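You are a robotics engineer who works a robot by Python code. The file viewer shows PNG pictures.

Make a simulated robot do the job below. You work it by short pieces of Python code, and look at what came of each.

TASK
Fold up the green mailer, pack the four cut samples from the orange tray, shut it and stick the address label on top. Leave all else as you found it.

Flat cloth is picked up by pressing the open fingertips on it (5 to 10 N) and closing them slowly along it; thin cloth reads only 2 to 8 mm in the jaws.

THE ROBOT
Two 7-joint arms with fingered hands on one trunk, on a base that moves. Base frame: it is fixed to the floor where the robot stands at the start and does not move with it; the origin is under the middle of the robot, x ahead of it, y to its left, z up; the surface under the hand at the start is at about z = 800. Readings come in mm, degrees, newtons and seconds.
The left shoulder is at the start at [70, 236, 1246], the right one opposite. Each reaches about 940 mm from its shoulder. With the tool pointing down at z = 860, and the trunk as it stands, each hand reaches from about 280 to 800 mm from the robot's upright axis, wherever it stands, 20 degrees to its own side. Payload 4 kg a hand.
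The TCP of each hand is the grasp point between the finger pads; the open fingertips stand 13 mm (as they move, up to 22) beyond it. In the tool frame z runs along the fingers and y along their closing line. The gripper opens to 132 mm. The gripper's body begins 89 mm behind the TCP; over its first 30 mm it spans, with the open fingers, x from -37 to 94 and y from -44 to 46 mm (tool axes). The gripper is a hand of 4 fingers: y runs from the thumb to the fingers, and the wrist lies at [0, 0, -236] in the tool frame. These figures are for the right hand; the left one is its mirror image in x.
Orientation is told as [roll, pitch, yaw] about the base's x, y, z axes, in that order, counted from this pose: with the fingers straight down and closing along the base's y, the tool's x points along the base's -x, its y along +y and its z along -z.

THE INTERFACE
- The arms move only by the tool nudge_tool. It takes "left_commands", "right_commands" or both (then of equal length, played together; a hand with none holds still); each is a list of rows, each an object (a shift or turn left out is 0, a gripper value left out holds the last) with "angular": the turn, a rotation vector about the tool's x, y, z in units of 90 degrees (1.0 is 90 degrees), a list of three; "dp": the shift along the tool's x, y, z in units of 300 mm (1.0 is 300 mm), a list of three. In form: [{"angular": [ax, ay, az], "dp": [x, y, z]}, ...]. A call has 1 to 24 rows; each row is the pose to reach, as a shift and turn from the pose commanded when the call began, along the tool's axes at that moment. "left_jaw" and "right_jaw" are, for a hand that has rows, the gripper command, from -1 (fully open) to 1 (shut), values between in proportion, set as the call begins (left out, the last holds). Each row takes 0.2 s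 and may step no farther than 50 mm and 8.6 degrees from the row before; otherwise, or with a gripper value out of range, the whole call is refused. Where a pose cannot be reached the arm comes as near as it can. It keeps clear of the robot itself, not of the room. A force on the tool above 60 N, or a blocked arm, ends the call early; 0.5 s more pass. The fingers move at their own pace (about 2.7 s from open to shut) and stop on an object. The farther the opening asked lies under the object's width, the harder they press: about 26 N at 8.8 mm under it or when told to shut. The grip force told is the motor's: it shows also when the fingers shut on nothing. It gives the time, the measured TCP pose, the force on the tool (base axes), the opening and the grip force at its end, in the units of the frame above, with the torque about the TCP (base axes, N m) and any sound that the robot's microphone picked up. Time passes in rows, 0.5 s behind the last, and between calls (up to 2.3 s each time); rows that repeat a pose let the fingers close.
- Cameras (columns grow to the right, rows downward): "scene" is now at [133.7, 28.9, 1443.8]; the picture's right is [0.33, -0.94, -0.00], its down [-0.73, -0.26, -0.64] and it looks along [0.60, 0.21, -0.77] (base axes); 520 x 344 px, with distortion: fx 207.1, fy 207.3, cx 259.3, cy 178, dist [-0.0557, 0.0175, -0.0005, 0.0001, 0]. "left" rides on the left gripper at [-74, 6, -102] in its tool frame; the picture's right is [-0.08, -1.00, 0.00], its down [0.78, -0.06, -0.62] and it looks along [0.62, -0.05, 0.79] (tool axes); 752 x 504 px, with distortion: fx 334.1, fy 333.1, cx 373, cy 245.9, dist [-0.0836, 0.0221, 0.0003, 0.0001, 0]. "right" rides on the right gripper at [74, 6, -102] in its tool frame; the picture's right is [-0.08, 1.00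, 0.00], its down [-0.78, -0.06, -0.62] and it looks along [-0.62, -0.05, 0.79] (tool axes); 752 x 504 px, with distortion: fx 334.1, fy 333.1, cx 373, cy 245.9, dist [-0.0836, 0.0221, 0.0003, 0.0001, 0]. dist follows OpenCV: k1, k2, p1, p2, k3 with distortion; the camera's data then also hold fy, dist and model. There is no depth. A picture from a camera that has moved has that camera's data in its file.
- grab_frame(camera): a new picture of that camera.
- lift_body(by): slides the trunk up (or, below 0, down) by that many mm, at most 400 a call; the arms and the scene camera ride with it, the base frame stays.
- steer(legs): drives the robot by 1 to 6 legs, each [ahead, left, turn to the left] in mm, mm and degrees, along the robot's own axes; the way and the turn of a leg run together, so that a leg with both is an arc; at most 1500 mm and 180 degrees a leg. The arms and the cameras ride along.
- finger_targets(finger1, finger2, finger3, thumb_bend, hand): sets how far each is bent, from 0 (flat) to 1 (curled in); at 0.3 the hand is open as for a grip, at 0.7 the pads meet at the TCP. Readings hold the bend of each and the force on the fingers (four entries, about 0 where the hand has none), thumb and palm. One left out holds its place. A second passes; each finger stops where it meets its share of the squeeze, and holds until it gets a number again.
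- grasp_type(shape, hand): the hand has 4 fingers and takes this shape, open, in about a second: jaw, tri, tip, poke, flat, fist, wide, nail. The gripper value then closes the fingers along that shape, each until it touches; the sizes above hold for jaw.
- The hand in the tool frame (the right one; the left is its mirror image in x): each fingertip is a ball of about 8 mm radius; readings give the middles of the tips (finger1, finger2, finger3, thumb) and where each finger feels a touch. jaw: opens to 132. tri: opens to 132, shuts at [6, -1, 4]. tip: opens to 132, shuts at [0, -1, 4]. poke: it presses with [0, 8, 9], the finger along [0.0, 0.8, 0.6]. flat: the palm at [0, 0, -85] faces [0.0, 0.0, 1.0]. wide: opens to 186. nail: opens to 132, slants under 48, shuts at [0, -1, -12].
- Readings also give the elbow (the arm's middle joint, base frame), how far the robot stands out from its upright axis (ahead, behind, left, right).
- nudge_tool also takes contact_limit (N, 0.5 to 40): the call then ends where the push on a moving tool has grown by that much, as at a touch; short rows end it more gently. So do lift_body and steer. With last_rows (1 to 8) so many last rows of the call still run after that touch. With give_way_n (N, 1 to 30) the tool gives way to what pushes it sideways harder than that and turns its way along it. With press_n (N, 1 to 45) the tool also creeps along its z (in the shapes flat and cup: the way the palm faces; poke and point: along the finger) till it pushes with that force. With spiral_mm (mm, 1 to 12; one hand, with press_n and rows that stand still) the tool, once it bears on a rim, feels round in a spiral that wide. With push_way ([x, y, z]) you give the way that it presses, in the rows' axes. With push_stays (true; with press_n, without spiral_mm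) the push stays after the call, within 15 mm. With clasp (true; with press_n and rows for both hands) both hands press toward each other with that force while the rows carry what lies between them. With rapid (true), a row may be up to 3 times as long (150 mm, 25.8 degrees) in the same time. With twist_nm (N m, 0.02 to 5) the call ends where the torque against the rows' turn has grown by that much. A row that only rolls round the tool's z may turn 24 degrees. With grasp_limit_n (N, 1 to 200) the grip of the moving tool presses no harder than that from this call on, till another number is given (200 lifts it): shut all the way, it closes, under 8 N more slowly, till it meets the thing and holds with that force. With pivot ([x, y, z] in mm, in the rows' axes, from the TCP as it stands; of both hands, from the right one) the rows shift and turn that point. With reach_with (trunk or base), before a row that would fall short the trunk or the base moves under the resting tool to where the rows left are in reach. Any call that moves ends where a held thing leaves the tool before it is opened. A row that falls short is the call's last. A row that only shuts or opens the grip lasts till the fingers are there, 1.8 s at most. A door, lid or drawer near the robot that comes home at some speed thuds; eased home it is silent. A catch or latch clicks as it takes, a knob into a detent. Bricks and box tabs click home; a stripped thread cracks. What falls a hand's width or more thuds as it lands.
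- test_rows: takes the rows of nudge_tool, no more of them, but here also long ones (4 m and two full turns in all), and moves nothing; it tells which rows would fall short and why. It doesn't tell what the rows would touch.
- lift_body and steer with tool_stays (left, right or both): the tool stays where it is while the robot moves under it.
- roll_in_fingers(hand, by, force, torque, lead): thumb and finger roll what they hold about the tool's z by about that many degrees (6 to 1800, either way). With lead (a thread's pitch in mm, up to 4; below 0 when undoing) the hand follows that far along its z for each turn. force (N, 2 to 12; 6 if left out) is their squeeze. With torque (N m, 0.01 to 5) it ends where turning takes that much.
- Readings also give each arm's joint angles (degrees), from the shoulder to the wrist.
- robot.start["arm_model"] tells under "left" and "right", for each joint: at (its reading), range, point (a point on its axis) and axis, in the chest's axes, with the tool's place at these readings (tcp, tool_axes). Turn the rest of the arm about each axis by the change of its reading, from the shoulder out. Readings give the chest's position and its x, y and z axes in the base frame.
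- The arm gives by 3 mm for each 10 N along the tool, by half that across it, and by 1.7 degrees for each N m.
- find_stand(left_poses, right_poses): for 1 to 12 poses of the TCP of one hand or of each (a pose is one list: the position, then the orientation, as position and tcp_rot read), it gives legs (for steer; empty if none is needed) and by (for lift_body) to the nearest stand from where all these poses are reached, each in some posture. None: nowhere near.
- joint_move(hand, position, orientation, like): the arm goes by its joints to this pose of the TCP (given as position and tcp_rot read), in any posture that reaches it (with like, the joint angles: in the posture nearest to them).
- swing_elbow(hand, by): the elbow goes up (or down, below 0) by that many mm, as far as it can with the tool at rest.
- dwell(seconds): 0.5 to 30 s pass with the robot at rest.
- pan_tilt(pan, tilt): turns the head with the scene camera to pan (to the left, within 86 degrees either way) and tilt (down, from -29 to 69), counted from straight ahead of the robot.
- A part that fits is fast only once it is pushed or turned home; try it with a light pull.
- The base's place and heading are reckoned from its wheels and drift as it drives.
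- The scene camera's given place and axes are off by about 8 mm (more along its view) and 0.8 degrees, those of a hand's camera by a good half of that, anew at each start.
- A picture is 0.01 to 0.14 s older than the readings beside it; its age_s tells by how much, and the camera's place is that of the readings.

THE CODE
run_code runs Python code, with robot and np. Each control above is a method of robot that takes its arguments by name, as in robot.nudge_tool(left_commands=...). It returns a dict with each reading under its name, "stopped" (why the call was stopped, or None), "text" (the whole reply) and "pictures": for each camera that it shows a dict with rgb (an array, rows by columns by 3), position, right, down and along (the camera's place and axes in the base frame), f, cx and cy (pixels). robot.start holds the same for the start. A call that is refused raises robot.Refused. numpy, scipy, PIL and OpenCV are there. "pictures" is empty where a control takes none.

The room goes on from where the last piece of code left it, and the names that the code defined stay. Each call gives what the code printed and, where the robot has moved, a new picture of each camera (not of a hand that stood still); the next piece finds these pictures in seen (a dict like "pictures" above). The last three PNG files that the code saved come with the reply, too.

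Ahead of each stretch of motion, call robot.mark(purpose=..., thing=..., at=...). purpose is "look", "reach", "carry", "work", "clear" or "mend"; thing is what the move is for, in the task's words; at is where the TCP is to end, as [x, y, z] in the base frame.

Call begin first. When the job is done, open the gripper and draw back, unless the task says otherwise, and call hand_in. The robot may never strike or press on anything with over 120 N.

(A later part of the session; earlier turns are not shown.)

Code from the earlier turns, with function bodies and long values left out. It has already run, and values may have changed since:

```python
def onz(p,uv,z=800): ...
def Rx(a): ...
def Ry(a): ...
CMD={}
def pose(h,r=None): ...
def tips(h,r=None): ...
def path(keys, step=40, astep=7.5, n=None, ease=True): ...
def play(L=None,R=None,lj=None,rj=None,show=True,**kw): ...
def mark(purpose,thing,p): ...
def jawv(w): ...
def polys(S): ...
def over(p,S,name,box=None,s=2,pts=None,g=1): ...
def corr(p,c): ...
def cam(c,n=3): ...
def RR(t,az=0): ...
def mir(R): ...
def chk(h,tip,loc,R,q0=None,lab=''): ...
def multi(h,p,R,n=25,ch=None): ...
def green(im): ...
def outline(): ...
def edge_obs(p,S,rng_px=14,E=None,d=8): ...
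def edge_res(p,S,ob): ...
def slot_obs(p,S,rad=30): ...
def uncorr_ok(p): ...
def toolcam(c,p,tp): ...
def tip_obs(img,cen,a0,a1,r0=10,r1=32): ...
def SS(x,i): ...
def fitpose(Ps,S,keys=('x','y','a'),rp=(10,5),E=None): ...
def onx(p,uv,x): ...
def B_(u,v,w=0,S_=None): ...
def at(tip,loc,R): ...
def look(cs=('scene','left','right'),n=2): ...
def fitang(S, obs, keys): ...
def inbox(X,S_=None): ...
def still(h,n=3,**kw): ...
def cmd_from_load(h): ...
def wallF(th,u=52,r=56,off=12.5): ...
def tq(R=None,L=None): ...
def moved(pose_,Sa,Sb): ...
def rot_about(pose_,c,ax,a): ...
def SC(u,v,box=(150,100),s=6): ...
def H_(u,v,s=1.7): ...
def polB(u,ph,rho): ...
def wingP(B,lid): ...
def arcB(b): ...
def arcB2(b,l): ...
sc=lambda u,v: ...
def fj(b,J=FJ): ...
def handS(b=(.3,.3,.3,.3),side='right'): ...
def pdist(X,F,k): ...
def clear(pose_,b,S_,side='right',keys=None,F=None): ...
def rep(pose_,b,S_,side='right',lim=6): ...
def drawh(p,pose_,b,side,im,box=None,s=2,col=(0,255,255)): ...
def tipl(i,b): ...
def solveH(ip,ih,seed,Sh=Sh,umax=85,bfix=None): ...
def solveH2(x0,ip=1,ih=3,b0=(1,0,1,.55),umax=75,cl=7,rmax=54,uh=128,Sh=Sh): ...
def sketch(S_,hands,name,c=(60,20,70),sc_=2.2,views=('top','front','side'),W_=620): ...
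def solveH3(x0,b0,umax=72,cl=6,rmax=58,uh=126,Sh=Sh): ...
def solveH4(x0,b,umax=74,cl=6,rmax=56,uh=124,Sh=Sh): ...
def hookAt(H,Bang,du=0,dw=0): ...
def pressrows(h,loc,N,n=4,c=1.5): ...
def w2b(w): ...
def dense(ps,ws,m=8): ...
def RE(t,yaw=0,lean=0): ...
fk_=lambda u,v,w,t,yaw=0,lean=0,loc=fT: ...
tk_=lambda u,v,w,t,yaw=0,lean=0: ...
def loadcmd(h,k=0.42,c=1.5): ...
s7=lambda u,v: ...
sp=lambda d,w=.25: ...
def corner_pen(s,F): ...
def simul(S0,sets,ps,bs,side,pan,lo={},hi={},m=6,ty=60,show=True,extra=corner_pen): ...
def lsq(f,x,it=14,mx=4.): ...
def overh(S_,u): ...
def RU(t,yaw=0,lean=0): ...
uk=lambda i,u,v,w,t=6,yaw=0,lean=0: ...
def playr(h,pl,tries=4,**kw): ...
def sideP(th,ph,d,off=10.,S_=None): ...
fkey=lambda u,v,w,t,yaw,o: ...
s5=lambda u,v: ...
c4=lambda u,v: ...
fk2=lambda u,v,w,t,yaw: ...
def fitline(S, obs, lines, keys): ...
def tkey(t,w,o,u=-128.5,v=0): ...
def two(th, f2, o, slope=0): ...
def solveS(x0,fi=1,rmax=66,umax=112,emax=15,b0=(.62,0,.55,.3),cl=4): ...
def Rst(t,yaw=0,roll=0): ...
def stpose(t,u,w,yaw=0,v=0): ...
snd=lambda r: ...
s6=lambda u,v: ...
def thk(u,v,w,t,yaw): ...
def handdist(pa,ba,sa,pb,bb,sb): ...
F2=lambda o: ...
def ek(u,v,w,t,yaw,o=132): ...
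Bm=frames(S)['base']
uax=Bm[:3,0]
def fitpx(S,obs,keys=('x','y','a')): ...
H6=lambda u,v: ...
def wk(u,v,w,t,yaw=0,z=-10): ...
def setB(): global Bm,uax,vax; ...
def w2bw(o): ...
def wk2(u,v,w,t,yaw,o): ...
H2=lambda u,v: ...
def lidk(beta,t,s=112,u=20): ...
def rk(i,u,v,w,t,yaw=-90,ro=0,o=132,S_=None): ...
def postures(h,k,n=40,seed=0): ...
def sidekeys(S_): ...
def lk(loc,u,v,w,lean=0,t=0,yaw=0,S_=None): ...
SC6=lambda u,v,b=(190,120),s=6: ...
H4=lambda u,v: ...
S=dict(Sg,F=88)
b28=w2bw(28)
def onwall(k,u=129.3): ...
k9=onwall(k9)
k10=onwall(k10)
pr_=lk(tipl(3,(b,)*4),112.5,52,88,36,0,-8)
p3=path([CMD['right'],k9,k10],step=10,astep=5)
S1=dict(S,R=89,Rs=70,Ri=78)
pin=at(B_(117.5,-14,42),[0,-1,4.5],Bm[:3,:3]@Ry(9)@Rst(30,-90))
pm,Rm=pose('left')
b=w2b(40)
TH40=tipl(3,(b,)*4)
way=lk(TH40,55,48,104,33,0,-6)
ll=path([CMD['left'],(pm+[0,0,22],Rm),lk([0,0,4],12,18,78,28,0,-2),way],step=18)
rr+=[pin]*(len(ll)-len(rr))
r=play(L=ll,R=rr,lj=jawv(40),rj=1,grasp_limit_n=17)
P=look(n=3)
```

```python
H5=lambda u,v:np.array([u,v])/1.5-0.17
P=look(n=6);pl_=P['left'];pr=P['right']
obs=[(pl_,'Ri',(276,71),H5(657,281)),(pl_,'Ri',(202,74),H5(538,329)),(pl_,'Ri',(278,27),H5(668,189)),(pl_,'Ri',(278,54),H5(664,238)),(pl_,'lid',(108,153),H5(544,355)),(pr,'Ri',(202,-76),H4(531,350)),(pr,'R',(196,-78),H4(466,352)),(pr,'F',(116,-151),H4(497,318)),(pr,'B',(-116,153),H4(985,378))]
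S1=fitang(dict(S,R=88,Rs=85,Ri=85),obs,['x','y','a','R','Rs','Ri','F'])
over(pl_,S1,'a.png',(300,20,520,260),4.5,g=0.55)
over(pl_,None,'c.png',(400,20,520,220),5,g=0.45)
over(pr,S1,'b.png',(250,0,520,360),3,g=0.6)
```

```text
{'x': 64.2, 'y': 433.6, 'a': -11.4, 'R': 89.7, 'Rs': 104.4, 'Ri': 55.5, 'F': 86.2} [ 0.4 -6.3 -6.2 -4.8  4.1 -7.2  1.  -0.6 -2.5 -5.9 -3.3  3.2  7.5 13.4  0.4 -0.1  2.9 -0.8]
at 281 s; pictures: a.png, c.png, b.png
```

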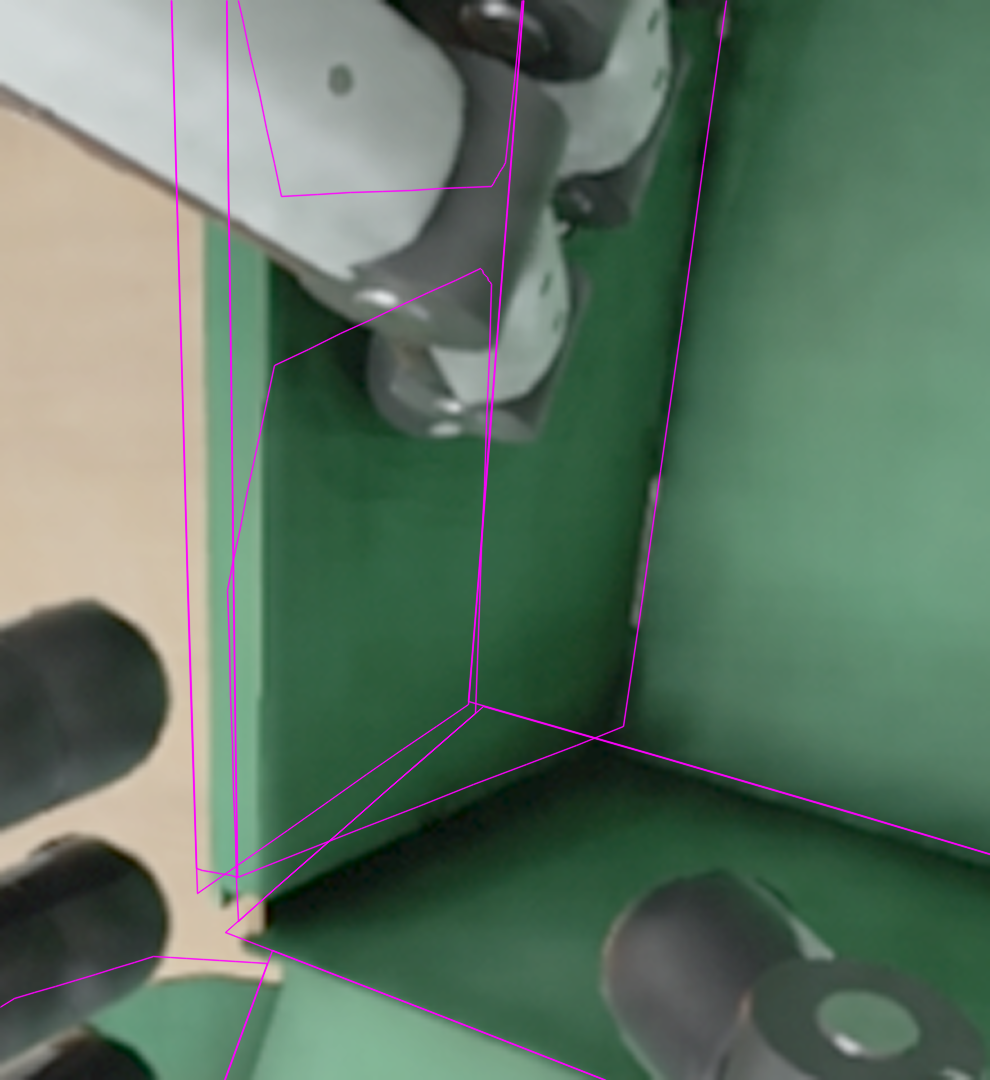

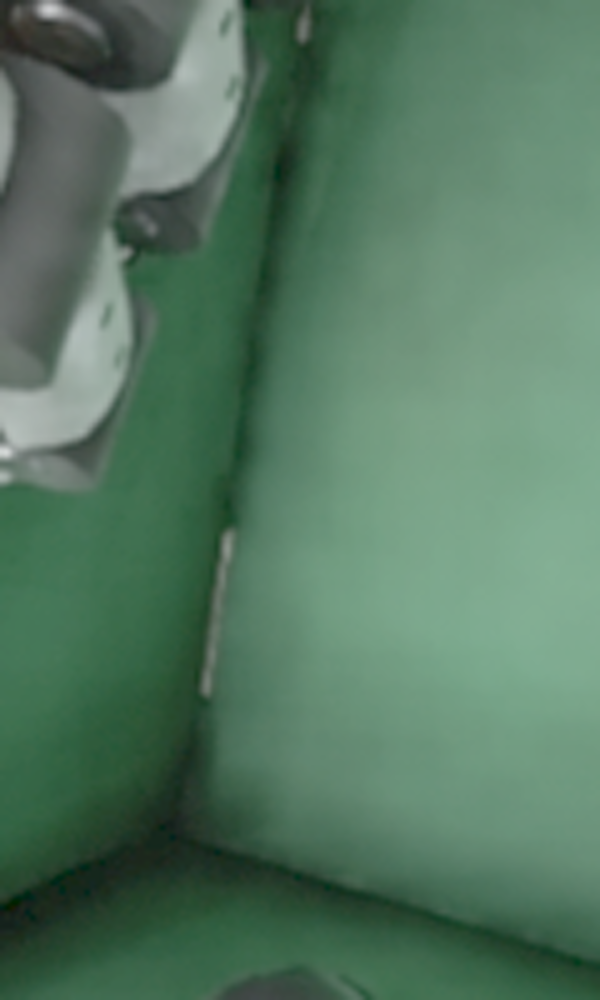

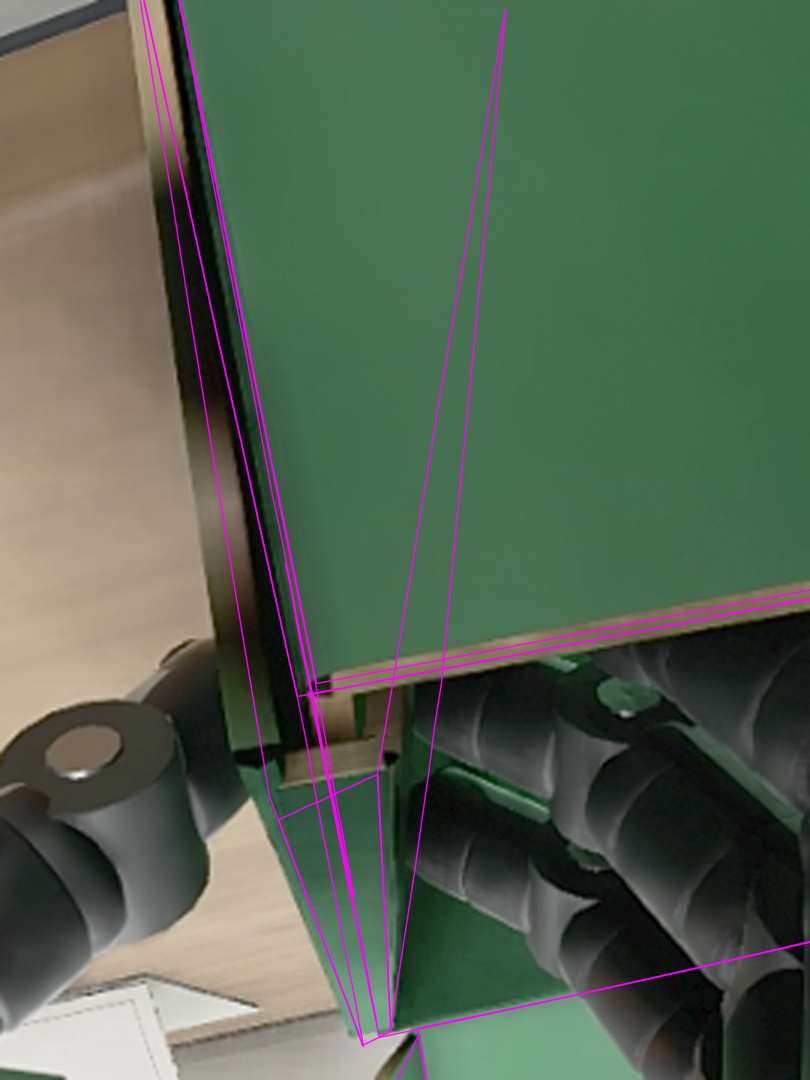

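```python
p,R=CMD['right']
q=(p+[0,0,2.],R)
mark('work','green mailer: press right inner wall out against the ears',q[0])
r=play(R=[q]*5,grasp_limit_n=200);snd(r)
print(inbox(tips('right')).round(1))
P=look(n=3)
over(P['left'],None,'a.png',None,1.5,g=0.6)
over(P['right'],None,'b.png',(250,0,520,360),3,g=0.6)
```

```text
t 282.8 stopped: None
   left_mean force [-0.05, -0.22, -0.13]
   right_mean force [0.16, -0.11, 0.1]
   right_touch [[23.3, 8.2, 3.4], [0.2, 7.6, 5.0], [-23.2, 5.2, 5.3], [-0.4, -8.5, 3.0]]
   right joints allow a turn about the tool's z of [270.0, -270.0]
  left [137.2 465.2 924.1] z [ 52. -14. -84.] y [ 81. -22.  54.] F [-0.1 -0.6  0. ] M [3. 3. 0.] w 40.3 g 0.0 ff [0.0, 0.0, 0.0, 0.0, 0.1, 0.1] q [  80.   11. -109.   68.  -43.   21.   48.]
  right [171.3 398.  851.8] z [ -6.  52. -85.] y [-97.  16.  16.] F [-0.4  0.6  0.8] M [ 3. -2.  0.] w 16.3 g 25.4 ff [5.7, 7.2, 7.8, 0.0, 20.5, 0.0] q [  57.   40. -102.  111.  -35.  -59.   54.]
sounds: []
[[ 99.5 -34.8  36.2]
 [102.8 -13.6  46.2]
 [107.7   5.6  56.8]
 [131.4 -15.2  44.3]]
at 283 s; pictures: scene, a.png, b.png
```

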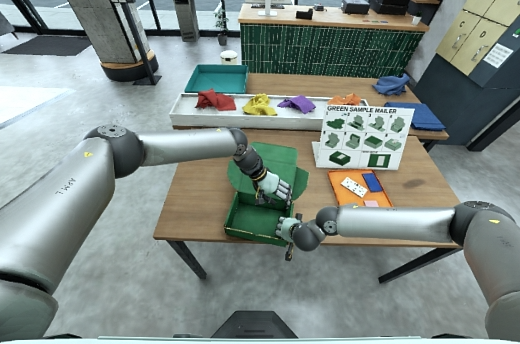

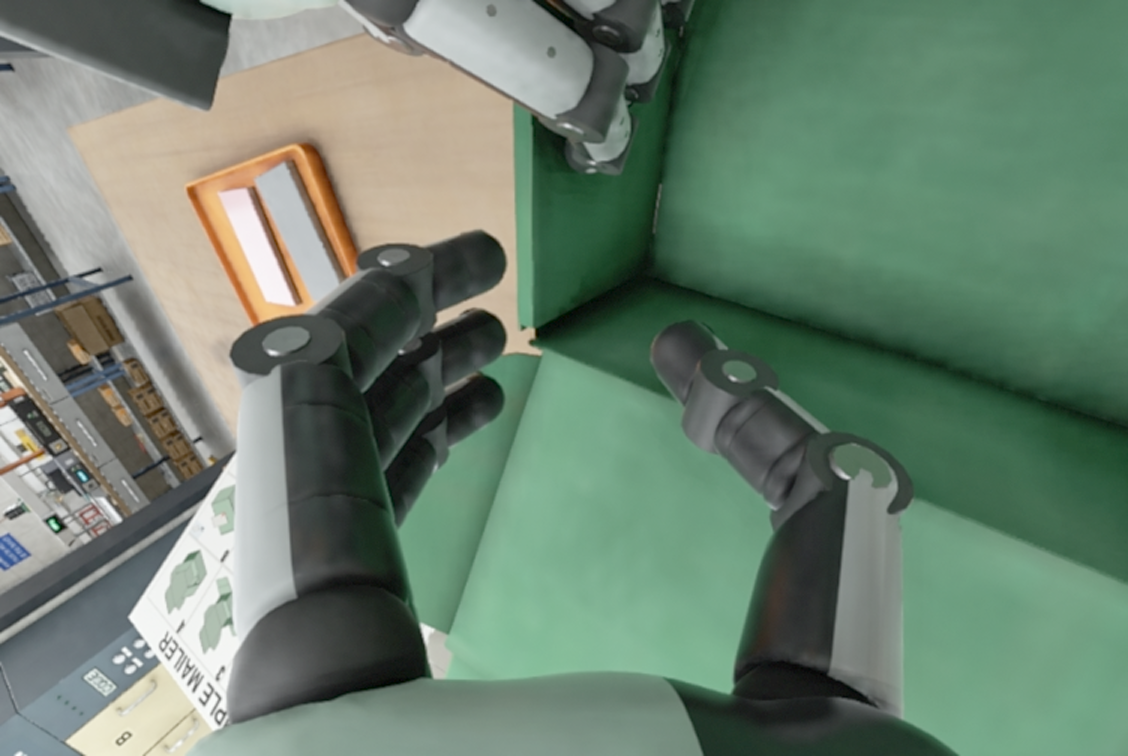

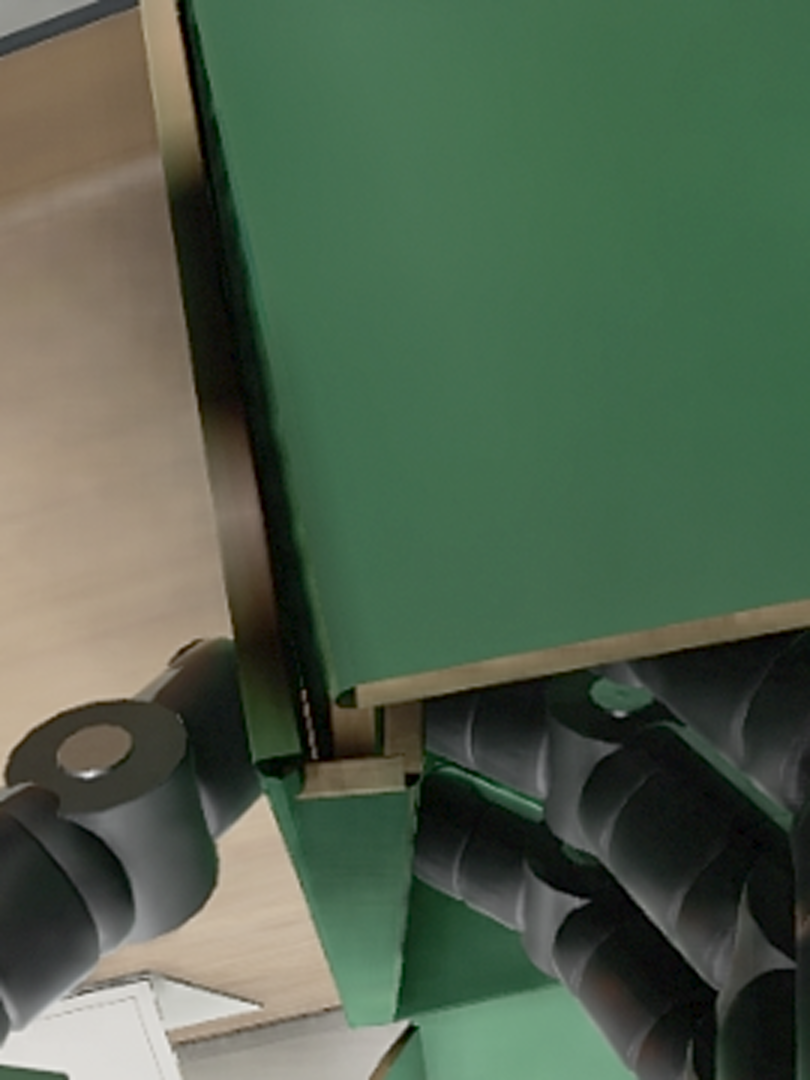

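```python
print(inbox(tips('right')).round(1))
obs=[(P['left'],'lid',(108,153),H5(540,353)),(P['right'],'R',(196,-78),np.array([250+275/3,765/3])),(P['right'],'F',(116,-151),np.array([250+345/3,692/3]))]
S=fitang(dict(S,R=89,Rs=82,Ri=83,x=62,a=-10.5),obs,['x','y','a']);setB()
print(inbox(tips('right')).round(1))
CMD['left']=pose('left')
b32=w2bw(32)
low=at(B_(130,-14,22),[0,-24.5,3.2],Bm[:3,:3]@Ry(1)@Rst(24,-90))
print(inbox(low[0]+np.array([tipl(i,(b32,)*4) for i in range(4)])@low[1].T).round().tolist(),rep(low,(b32,)*4,dict(S,Rs=80,Ri=80),lim=8))
p,R=CMD['right']
rr=[(p-uax*1,R),(p-uax*3,R)]+path([(p-uax*3,R),low],n=5,ease=False)
hold=lk(TH40,22,44,12,30,0,-6)
ll=path([CMD['left'],lk(TH40,30,44,60,31,0,-6),hold],n=7)
for q,k in zip(ll,rr): print(rep(q,(b,)*4,S,'left',lim=8),handdist(k,(b32,)*4,'right',q,(b,)*4,'left'))
print(tq(L=ll,R=rr))
pr_=lk(TH40,112.5,52,88,36,0,-8);print(handdist(low,(.67,)*4,'right',pr_,(b,)*4,'left'))
```

```text
[[ 99.5 -34.8  36.2]
 [102.8 -13.6  46.2]
 [107.7   5.6  56.8]
 [131.4 -15.2  44.3]]
{'x': 64.1, 'y': 435.2, 'a': -11.3} [ 0.4 -2.2  1.8  7.9 -1.1 -4.9]
[[ 96.1 -34.4  36.2]
 [ 98.6 -13.2  46.2]
 [102.8   6.2  56.8]
 [127.3 -13.8  44.3]]
[[81.0, -34.0, 12.0], [81.0, -13.0, 21.0], [81.0, 8.0, 31.0], [132.0, -13.0, 21.0]] base/f1T 3, base/f1d 8, eFR/thT 6, R/thT 2, R/thd 6, Ri/f1T -3, Ri/f1d 3, Ri/f2T 0, Ri/f2d 6, Ri/f3T 4, table/f1T 5
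 (24, np.str_('f3p'), np.str_('f1T'))
 (16, np.str_('f3m'), np.str_('f1T'))
 (10, np.str_('f3m'), np.str_('f1T'))
 (5, np.str_('f3m'), np.str_('f1T'))
 (0, np.str_('f3d'), np.str_('f1T'))
 (-4, np.str_('f3d'), np.str_('f1T'))
base/thT 4, base/thd 5, table/thT 6, table/thd 7 (-5, np.str_('f3d'), np.str_('f1T'))
every row is in reach
(17, np.str_('block'), np.str_('cam'))
at 283 s; pictures: scene
```

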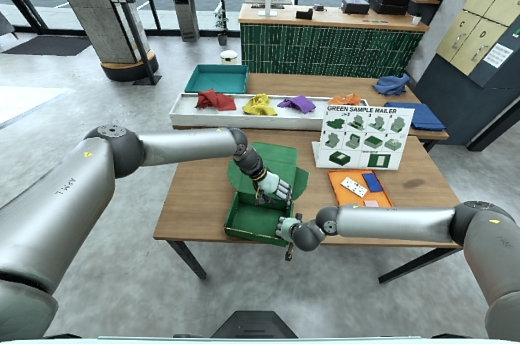

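```python
low=at(B_(128.8,-14,23),[0,-25.5,3.2],Bm[:3,:3]@Ry(1)@Rst(24,-90))
rr=[(p-uax*1+[0,0,-2],R),(p-uax*4+[0,0,-2],R)]+path([(p-uax*4+[0,0,-2],R),low],n=5,ease=False)
hold=lk(TH40,-4,44,12,28,0,-6)
ll=path([CMD['left'],lk(TH40,8,44,62,30,0,-6),hold],n=7)
print([(rep(q,(b,)*4,S,'left',lim=8),handdist(k,(b32,)*4,'right',q,(b,)*4,'left')[0]) for q,k in zip(ll,rr)])
mark('mend','green mailer: pinch right wall lower',low[0])
r=play(L=ll,R=rr,rj=1-2*33/186);snd(r)
pw=[float(x) for x in hold[1].T@np.array([0,0,-1.])]
mark('work','green mailer: hold it down',hold[0]-[0,0,5])
r=play(L=[CMD['left']]*4,press_n=26,push_way=pw,push_stays=True)
print(inbox(tips('right')).round(1),inbox(tips('left')).round(1))
P=look(n=3)
over(P['left'],None,'a.png',None,1.5,g=0.6)
over(P['right'],None,'b.png',(250,0,520,400),2.6,g=0.6)
```

```text
[('', 24), ('', 17), ('', 13), ('', 9), ('', 7), ('', 5), ('base/thT 4, base/thd 6, table/thT 6, table/thd 8', 3)]
t 284.6 stopped: None
   right_touch [[23.4, 23.2, 7.4], [0.8, 17.7, 7.8], None, [-0.1, -18.1, 3.1]]
   left joints allow a turn about the tool's z of [240.0, -210.0]
   right joints allow a turn about the tool's z of [290.0, -280.0]
  left [ 93.2 470.8 833.3] z [ 44. -14. -88.] y [ 85. -26.  47.] F [-0.8 -0.2 -0.3] M [ 2. -0.  3.] w 40.3 g 0.1 ff [0.0, 0.0, 0.1, 0.1, 0.0, 0.0] q [  73.    7. -116.   55.  -41.   24.   39.]
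  right [162.2 399.5 830.5] z [  6.  40. -91.] y [-98.  19.   2.] F [-0.8  0.6  0.6] M [-2.  3.  1.] w 36.0 g 2.6 ff [0.6, 0.4, 0.0, 0.0, 0.5, 0.0] q [ 53.  30. -92. 100. -61. -58.  68.]
sounds: []
t 285.9 stopped: None
   left_mean force [-5.09, -1.86, 13.35]
   left_still pressing with 26
   left_touch [None, None, None, [1.4, -24.8, 11.3]]
   right_mean force [1.35, 0.87, 0.0]
   right_touch [[23.9, 21.2, 7.2], [0.8, 17.2, 8.3], None, [0.0, -17.0, 3.4]]
   left joints allow a turn about the tool's z of [240.0, -220.0]
  left [ 89.8 473.2 826. ] z [ 43. -14. -89.] y [ 85. -26.  45.] F [-7.7 -2.5 20.5] M [ 7. 54.  8.] w 39.0 g 0.0 ff [0.0, 0.1, 0.1, 0.1, 21.3, 0.0] q [  72.    5. -116.   52.  -41.   24.   38.]
  right [161.5 397.5 830.6] z [  6.  41. -91.] y [-98.  19.   2.] F [0.6 0.2 0.7] M [0. 4. 1.] w 32.1 g 1.3 ff [0.4, 0.3, 0.0, 0.1, 1.7, 0.1] q [ 53.  30. -92. 100. -61. -57.  67.]
[[ 75.1 -36.5  13.5]
 [ 79.3 -16.3  22.5]
 [ 80.9   5.   32.5]
 [128.6 -15.9  23. ]] [[42.  16.6 30.9]
 [44.4 40.2 30.6]
 [46.7 62.1 31. ]
 [-2.1 44.1 12. ]]
at 286 s; pictures: scene, right, left, a.png, b.png
```

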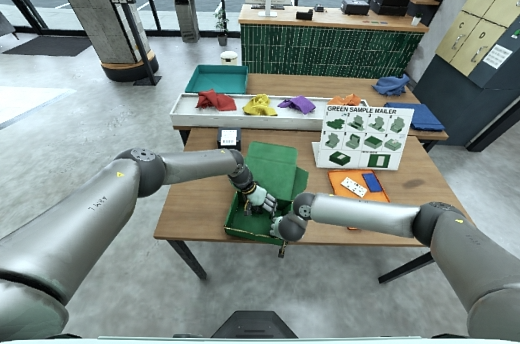

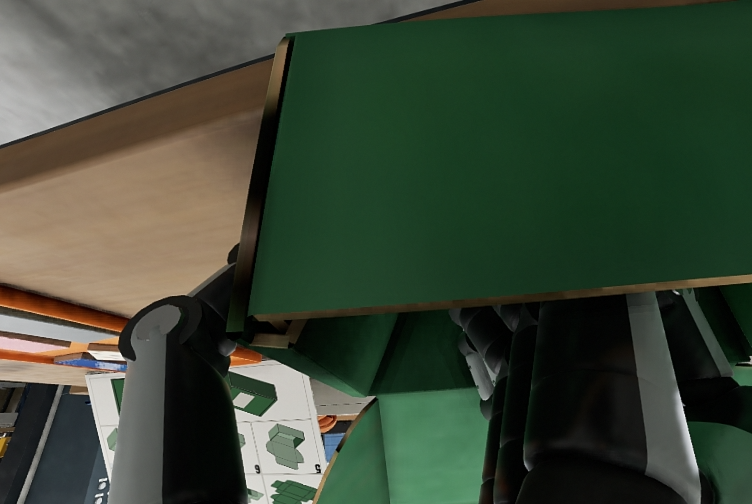

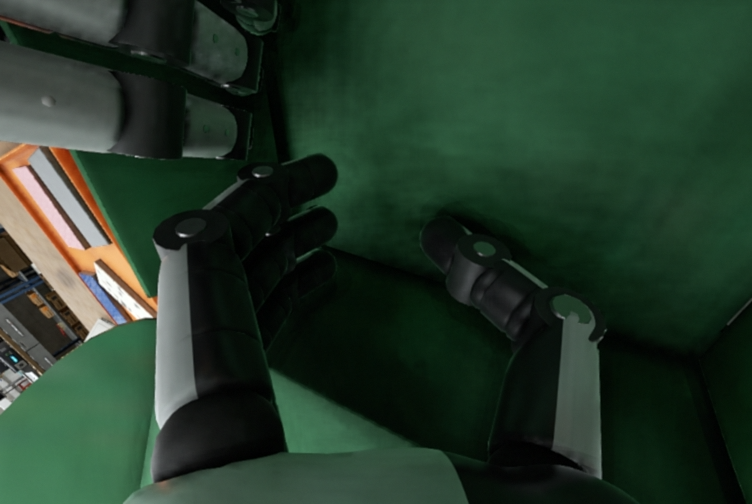

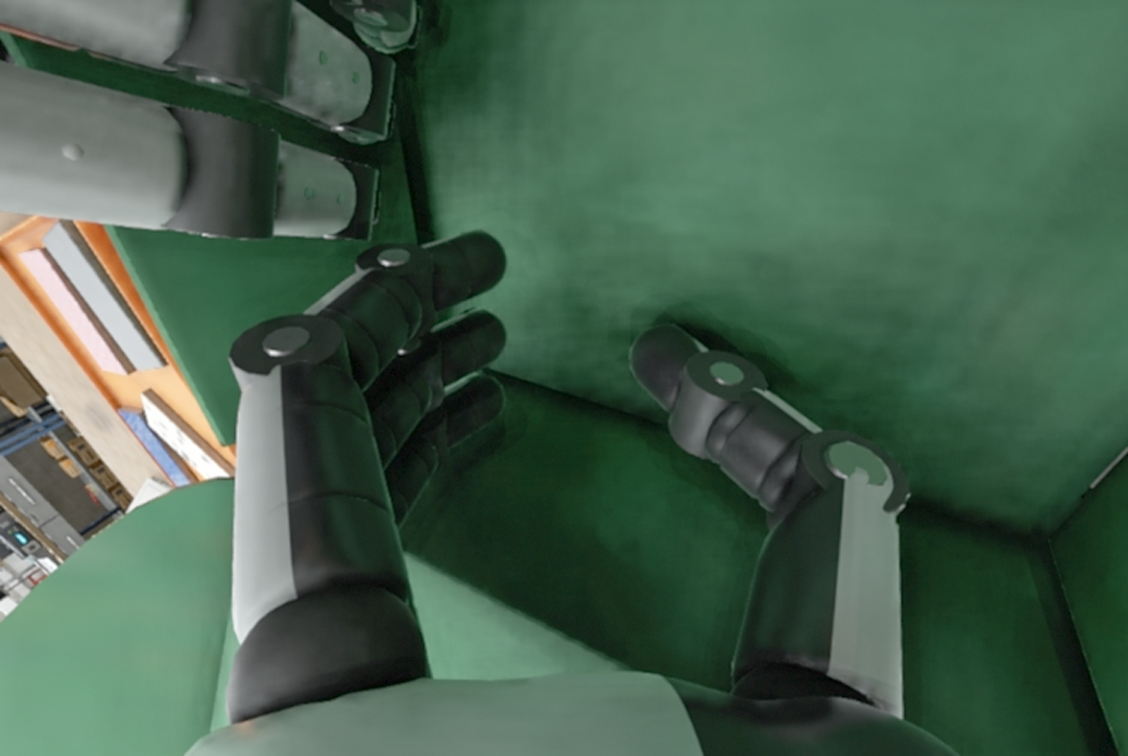

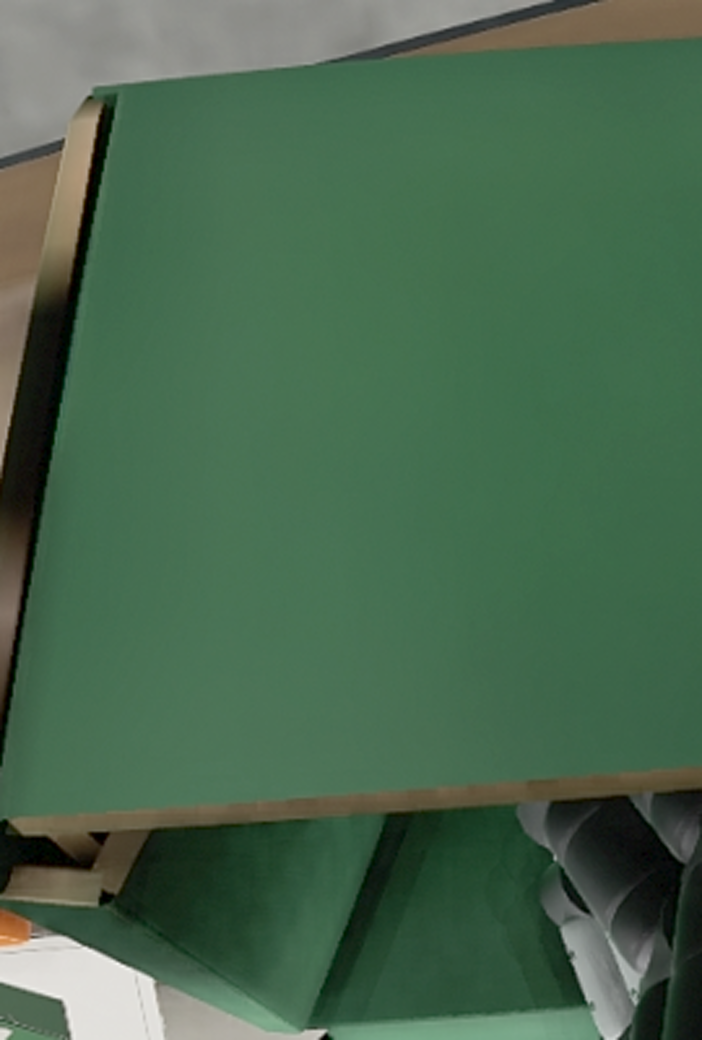

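```python
p,R=CMD['right'];q=(p+uax*11+[0,0,3.],R)
mark('work','green mailer: press right inner wall out against the ears',q[0])
r=play(R=path([(p,R),q],n=5,ease=False)+[q]*4,rj=1,grasp_limit_n=200);snd(r)
print(inbox(tips('right')).round(1),inbox(tips('left')).round(1))
P=look(n=3)
over(P['left'],None,'a.png',None,1.5,g=0.5)
over(P['right'],None,'b.png',(200,0,520,420),2.5,g=0.6)
```

```text
t 288.2 stopped: None
   left_mean force [-3.85, -5.21, 27.73]
   left_still pressing with 26
   left_touch [None, None, None, [0.2, -30.1, 14.1]]
   right_mean force [1.82, 0.15, -7.57]
   right_touch [[22.3, 5.1, 3.2], [-0.1, 4.4, 4.0], [-22.5, 4.6, 3.4], [0.5, -4.6, 1.7]]
   right joints allow a turn about the tool's z of [290.0, -270.0]
  left [ 92.3 474.6 828.9] z [ 43. -14. -89.] y [ 85. -26.  45.] F [-4.8 -4.4 27. ] M [ 9. 62. 10.] w 40.3 g 0.0 ff [0.0, 0.0, 0.1, 0.1, 27.2, 0.0] q [  73.    5. -116.   52.  -41.   24.   38.]
  right [172.2 396.4 831.3] z [  6.  40. -91.] y [-98.  19.   2.] F [ 2.6  0.4 -7.2] M [-7. -1. 12.] w 10.4 g 26.3 ff [3.4, 5.8, 7.4, 0.0, 18.6, 0.0] q [ 53.  32. -92. 101. -61. -57.  67.]
sounds: []
[[102.9 -36.4  15.7]
 [103.7 -15.5  24.3]
 [103.9   5.4  33.6]
 [124.9 -16.4  25.7]] [[44.2 18.5 33.8]
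 [46.6 42.1 33.5]
 [48.9 63.9 33.9]
 [-3.7 46.2 10.5]]
at 288 s; pictures: scene, right, left, a.png, b.png
```

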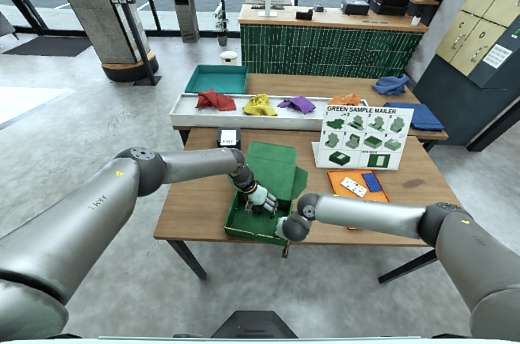

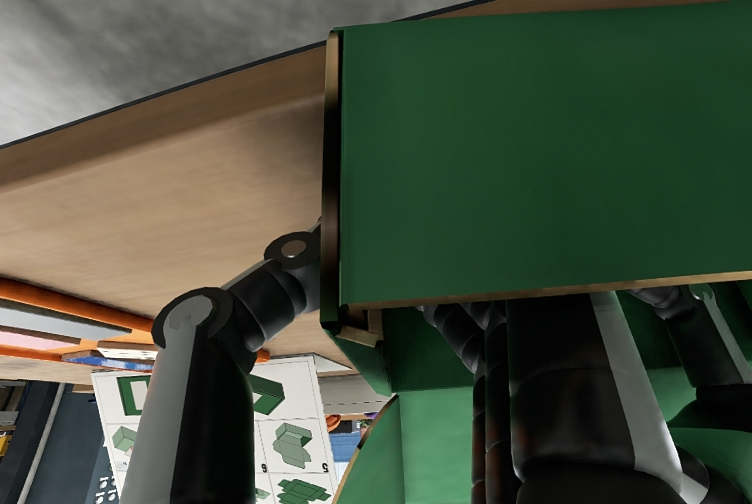

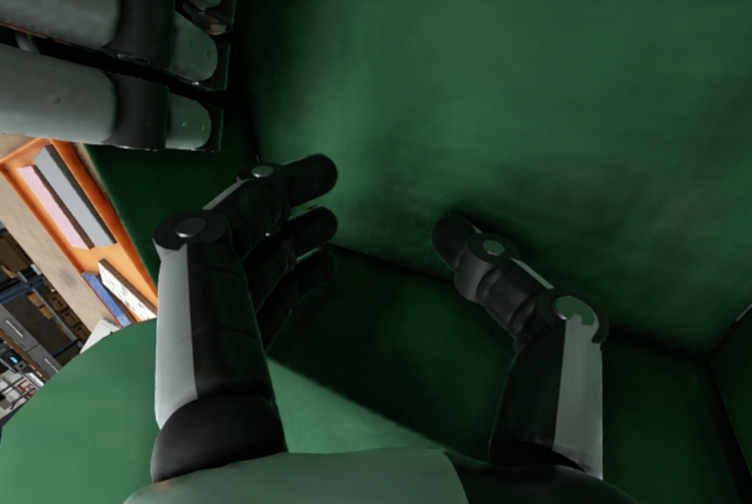

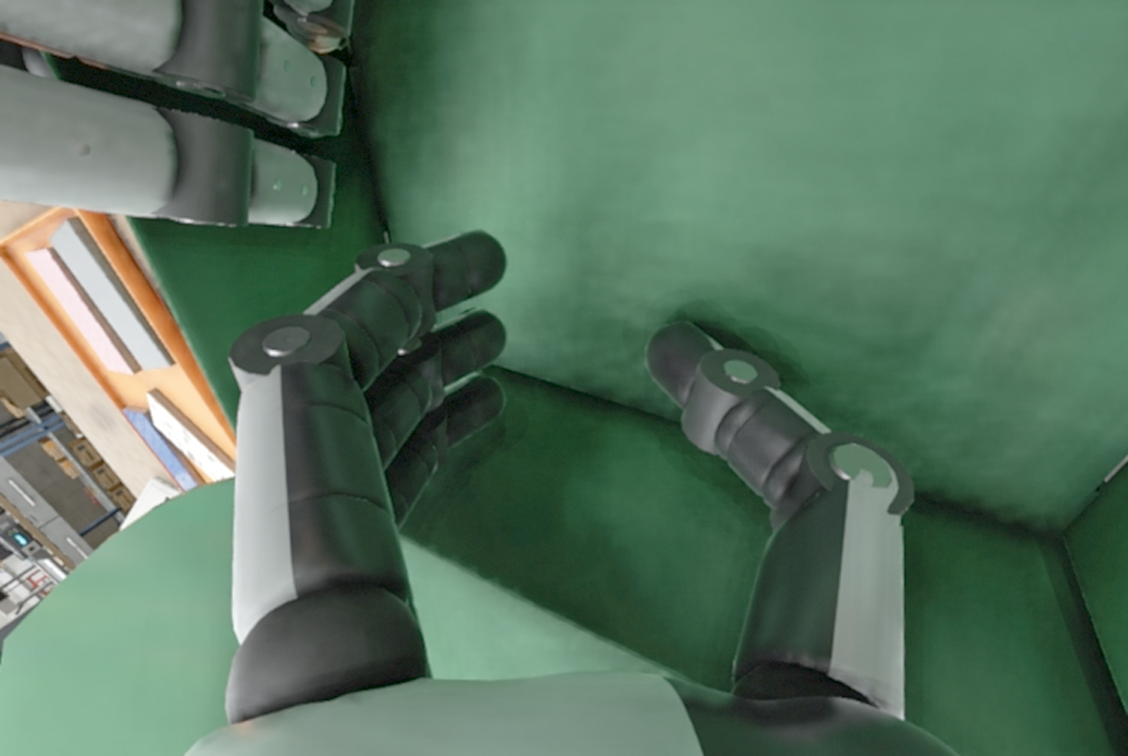

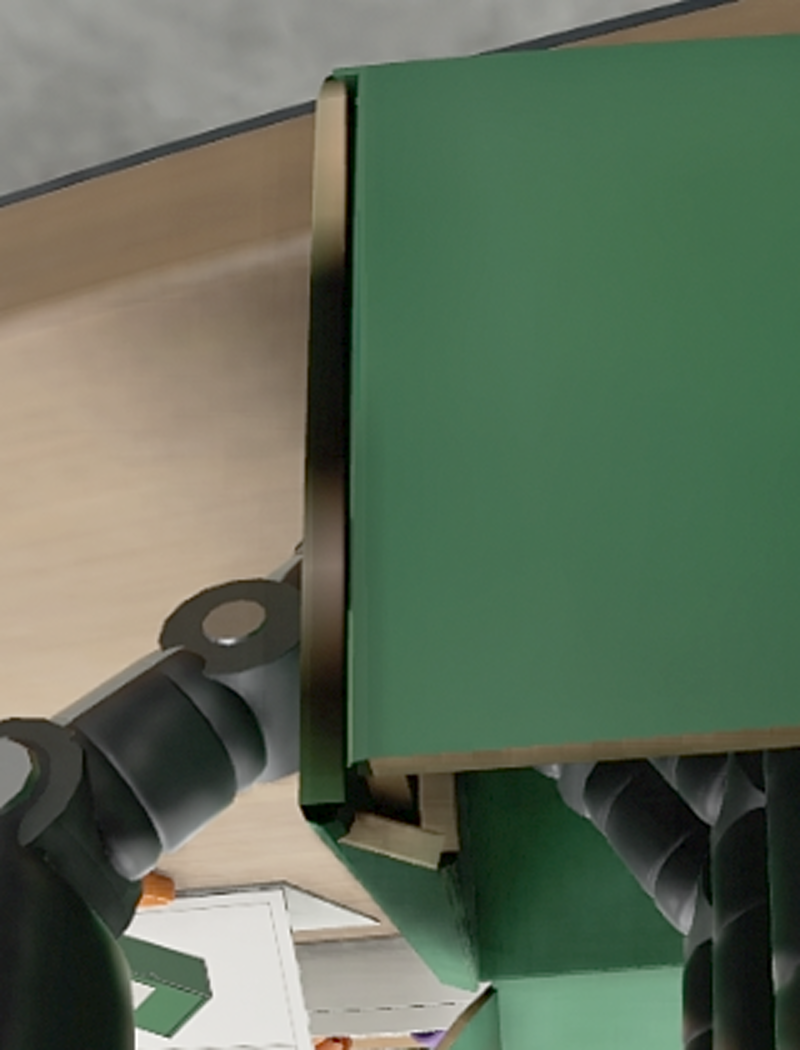

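```python
pm,Rm=pose('left');CMD['left']=loadcmd('left')
pr_=lk(TH40,110.5,52,94,38,0,-8)
ll=path([CMD['left'],(pm+[0,0,20],Rm),lk(TH40,14,48,72,31,0,-6),lk(TH40,62,52,103,36,0,-8),pr_],step=24)
p,R=CMD['right'];q=(p+[0,0,-7.]-uax*1,R)
rr=path([(p,R),q],n=3,ease=False)
print([(rep(k,(b,)*4,S,'left',lim=6),handdist(q,(.67,)*4,'right',k,(b,)*4,'left')[0]) for k in ll])
print(tq(L=ll))
mark('reach','green mailer: top of right wall',pr_[0])
r=play(L=ll,R=rr,grasp_limit_n=16);snd(r)
print(inbox(tips('right')).round(1),inbox(tips('left')).round(1),pose('left')[0]-CMD['left'][0])
P=look(n=3)
S.update(R=90,Rs=70,Ri=110)
over(P['left'],S,'a.png',None,1.5,g=0.5)
over(P['right'],S,'b.png',(200,200,520,504),3,g=0.6)
```

```text
[('', 18), ('', 21), ('', 22), ('', 27), ('', 28), ('', 23), ('', 25), ('', 32)]
every row is in reach
t 290.3 stopped: None
   right_touch [[23.4, 5.2, 2.8], [0.0, 4.7, 3.7], [-23.0, 3.2, 4.4], [0.5, -4.5, 2.7]]
   left joints allow a turn about the tool's z of [250.0, -170.0]
   right joints allow a turn about the tool's z of [290.0, -270.0]
  left [198.9 456.9 918.6] z [ 58. -20. -79.] y [ 74. -26.  62.] F [0.4 0.6 0. ] M [ 1.  4. -1.] w 41.1 g 0.0 ff [0.1, 0.0, 0.1, 0.0, 0.1, 0.1] q [  75.    2. -106.   56.  -44.   27.   42.]
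  right [169.  398.7 830.6] z [  6.  41. -91.] y [-98.  20.   2.] F [ 1. -0.  7.] M [-4. -2.  7.] w 10.3 g 16.2 ff [2.4, 3.8, 6.4, 0.0, 13.7, 0.0] q [ 53.  32. -92. 101. -60. -58.  66.]
sounds: []
[[ 97.5 -34.9  15.4]
 [ 98.4 -13.   24.5]
 [100.3   7.1  33.1]
 [121.3 -14.8  25. ]] [[149.2  21.5 128.5]
 [152.5  44.9 128.2]
 [155.5  66.7 128.6]
 [106.2  50.3  93.4]] [-4.  -0.5 -1.4]
at 290 s; pictures: scene, left, a.png, b.png
```

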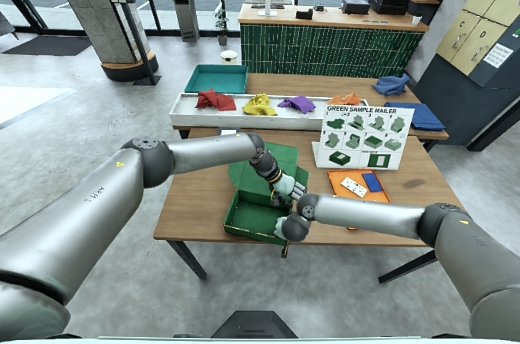

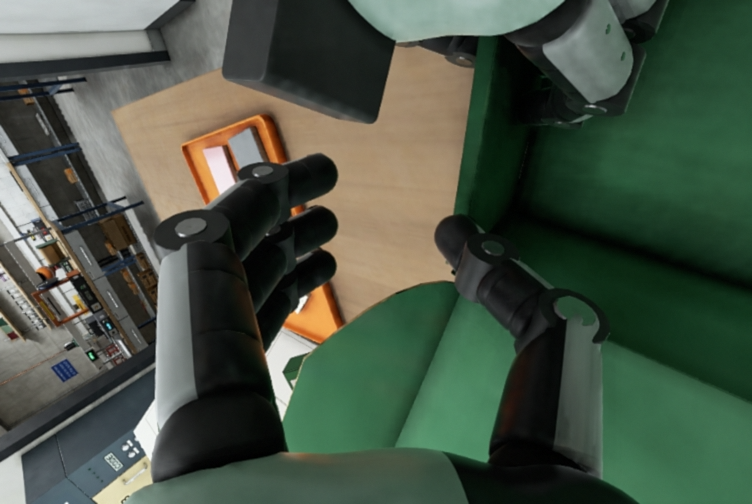

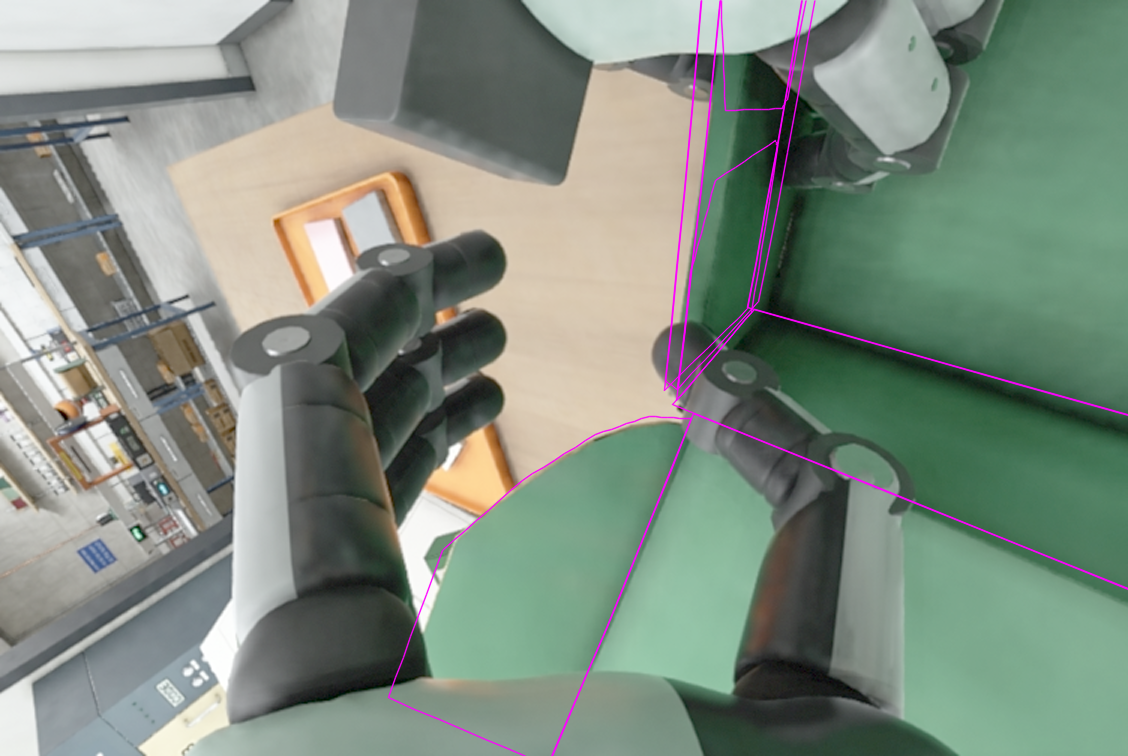

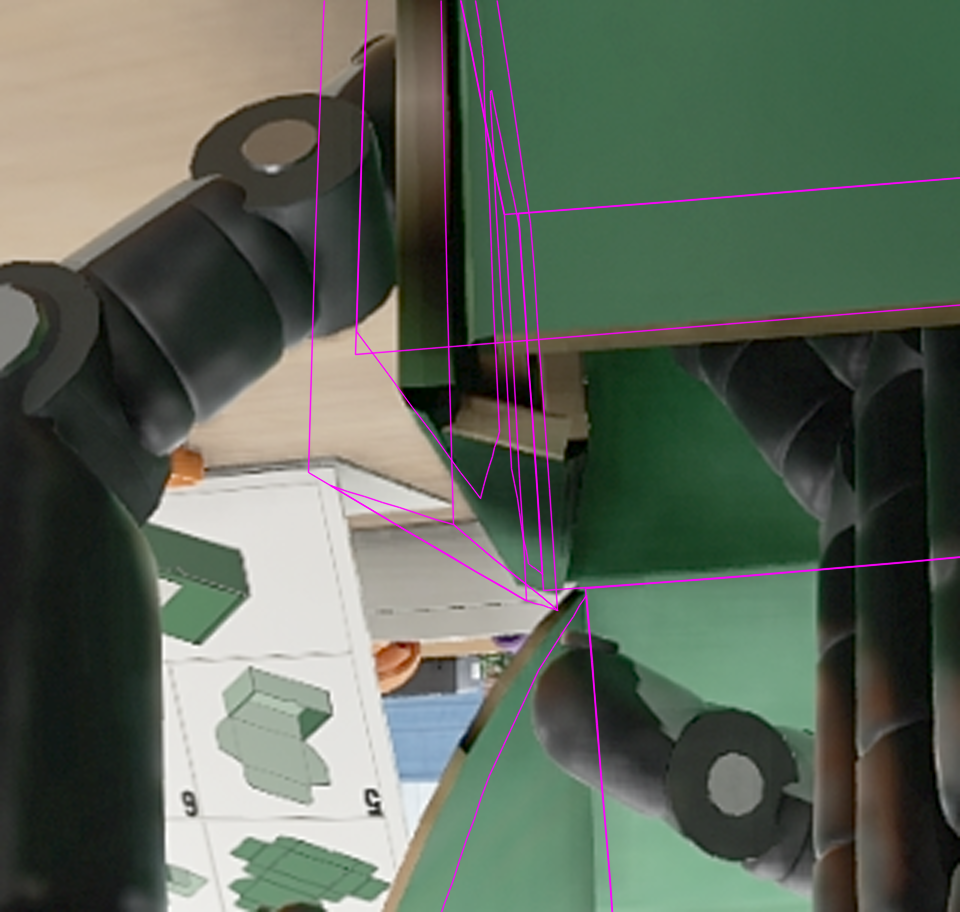

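```python
pr=P['right']
e=[inbox(onz(pr,np.array([200+x/3,200+y/3]),803.5+w)).ravel() for x,y,w in ((566,457,77.5),(566,588,77.5),(447,430,75.5),(522,584,75.5))]
print(np.round(e,1))
e2=[inbox(onz(P['left'],H5(x,y),803.5+77.5)).ravel() for x,y in ((720,60),(700,300))];print(np.round(e2,1))
ui=np.interp(50,[e[0][1],e[1][1]],[e[0][0],e[1][0]]);print(ui)
```

```text
[[108.  -80.3  77.5]
 [110.5  31.9  77.5]
 [113.1 -77.2  75.5]
 [118.   53.7  75.5]]
[[112.6 -21.2  77.5]
 [110.2  41.1  77.5]]
110.50306002990048
at 290 s; pictures: none, as the robot has not moved
```

```python
CMD['left']=pose('left');p,R=CMD['left'];q=(p+uax*6+[0,0,-5.],R)
pw=[float(x) for x in R.T@np.array([0,0,-1.])]
mark('work','green mailer: press top of right wall down',q[0]-[0,0,6])
r=play(L=[(p+uax*4+[0,0,-1.5],R)]+[q]*7,press_n=28,push_way=pw,push_stays=True);snd(r)
print(inbox(tips('right')).round(1),inbox(tips('left')).round(1))
P=look(n=3)
over(P['left'],None,'a.png',None,1.5,g=0.5)
over(P['right'],None,'b.png',(200,200,520,504),3,g=0.6)
```

```text
t 292.4 stopped: None
   left_mean force [-2.38, -2.08, 21.18]
   left_still pressing with 28
   left_touch [None, None, None, [-0.4, -24.9, 8.8]]
   right_mean force [4.23, 1.73, 4.58]
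   right_touch [[23.9, 6.8, 4.4], [1.2, 4.7, 5.0], [-21.7, 2.0, 4.1], [-1.0, -4.7, 1.9]]
   left joints allow a turn about the tool's z of [250.0, -200.0]
   heard click, click
  left [207.3 456.7 900.8] z [ 58. -20. -79.] y [ 74. -26.  62.] F [-2.1 -3.5 31.4] M [ 6. 46.  5.] w 36.5 g 0.0 ff [0.0, 0.0, 0.0, 0.1, 31.2, 0.0] q [  73.   -1. -108.   50.  -42.   28.   40.]
  right [173.  399.2 829.5] z [  6.  41. -91.] y [-98.  20.   2.] F [4.6 1.6 4.1] M [-6.  2.  1.] w 9.6 g 15.9 ff [3.1, 3.3, 4.1, 0.0, 14.1, 0.1] q [ 53.  32. -92. 101. -60. -57.  66.]
sounds: ['heard: click, click']
[[100.6 -33.5  13.4]
 [102.3 -11.7  23.4]
 [105.6   8.4  31.7]
 [125.7 -13.2  23.1]] [[157.6  22.8 110.6]
 [160.8  46.3 110.4]
 [163.8  68.1 110.9]
 [121.1  51.6  84.3]]
at 292 s; pictures: scene, left, a.png, b.png
```

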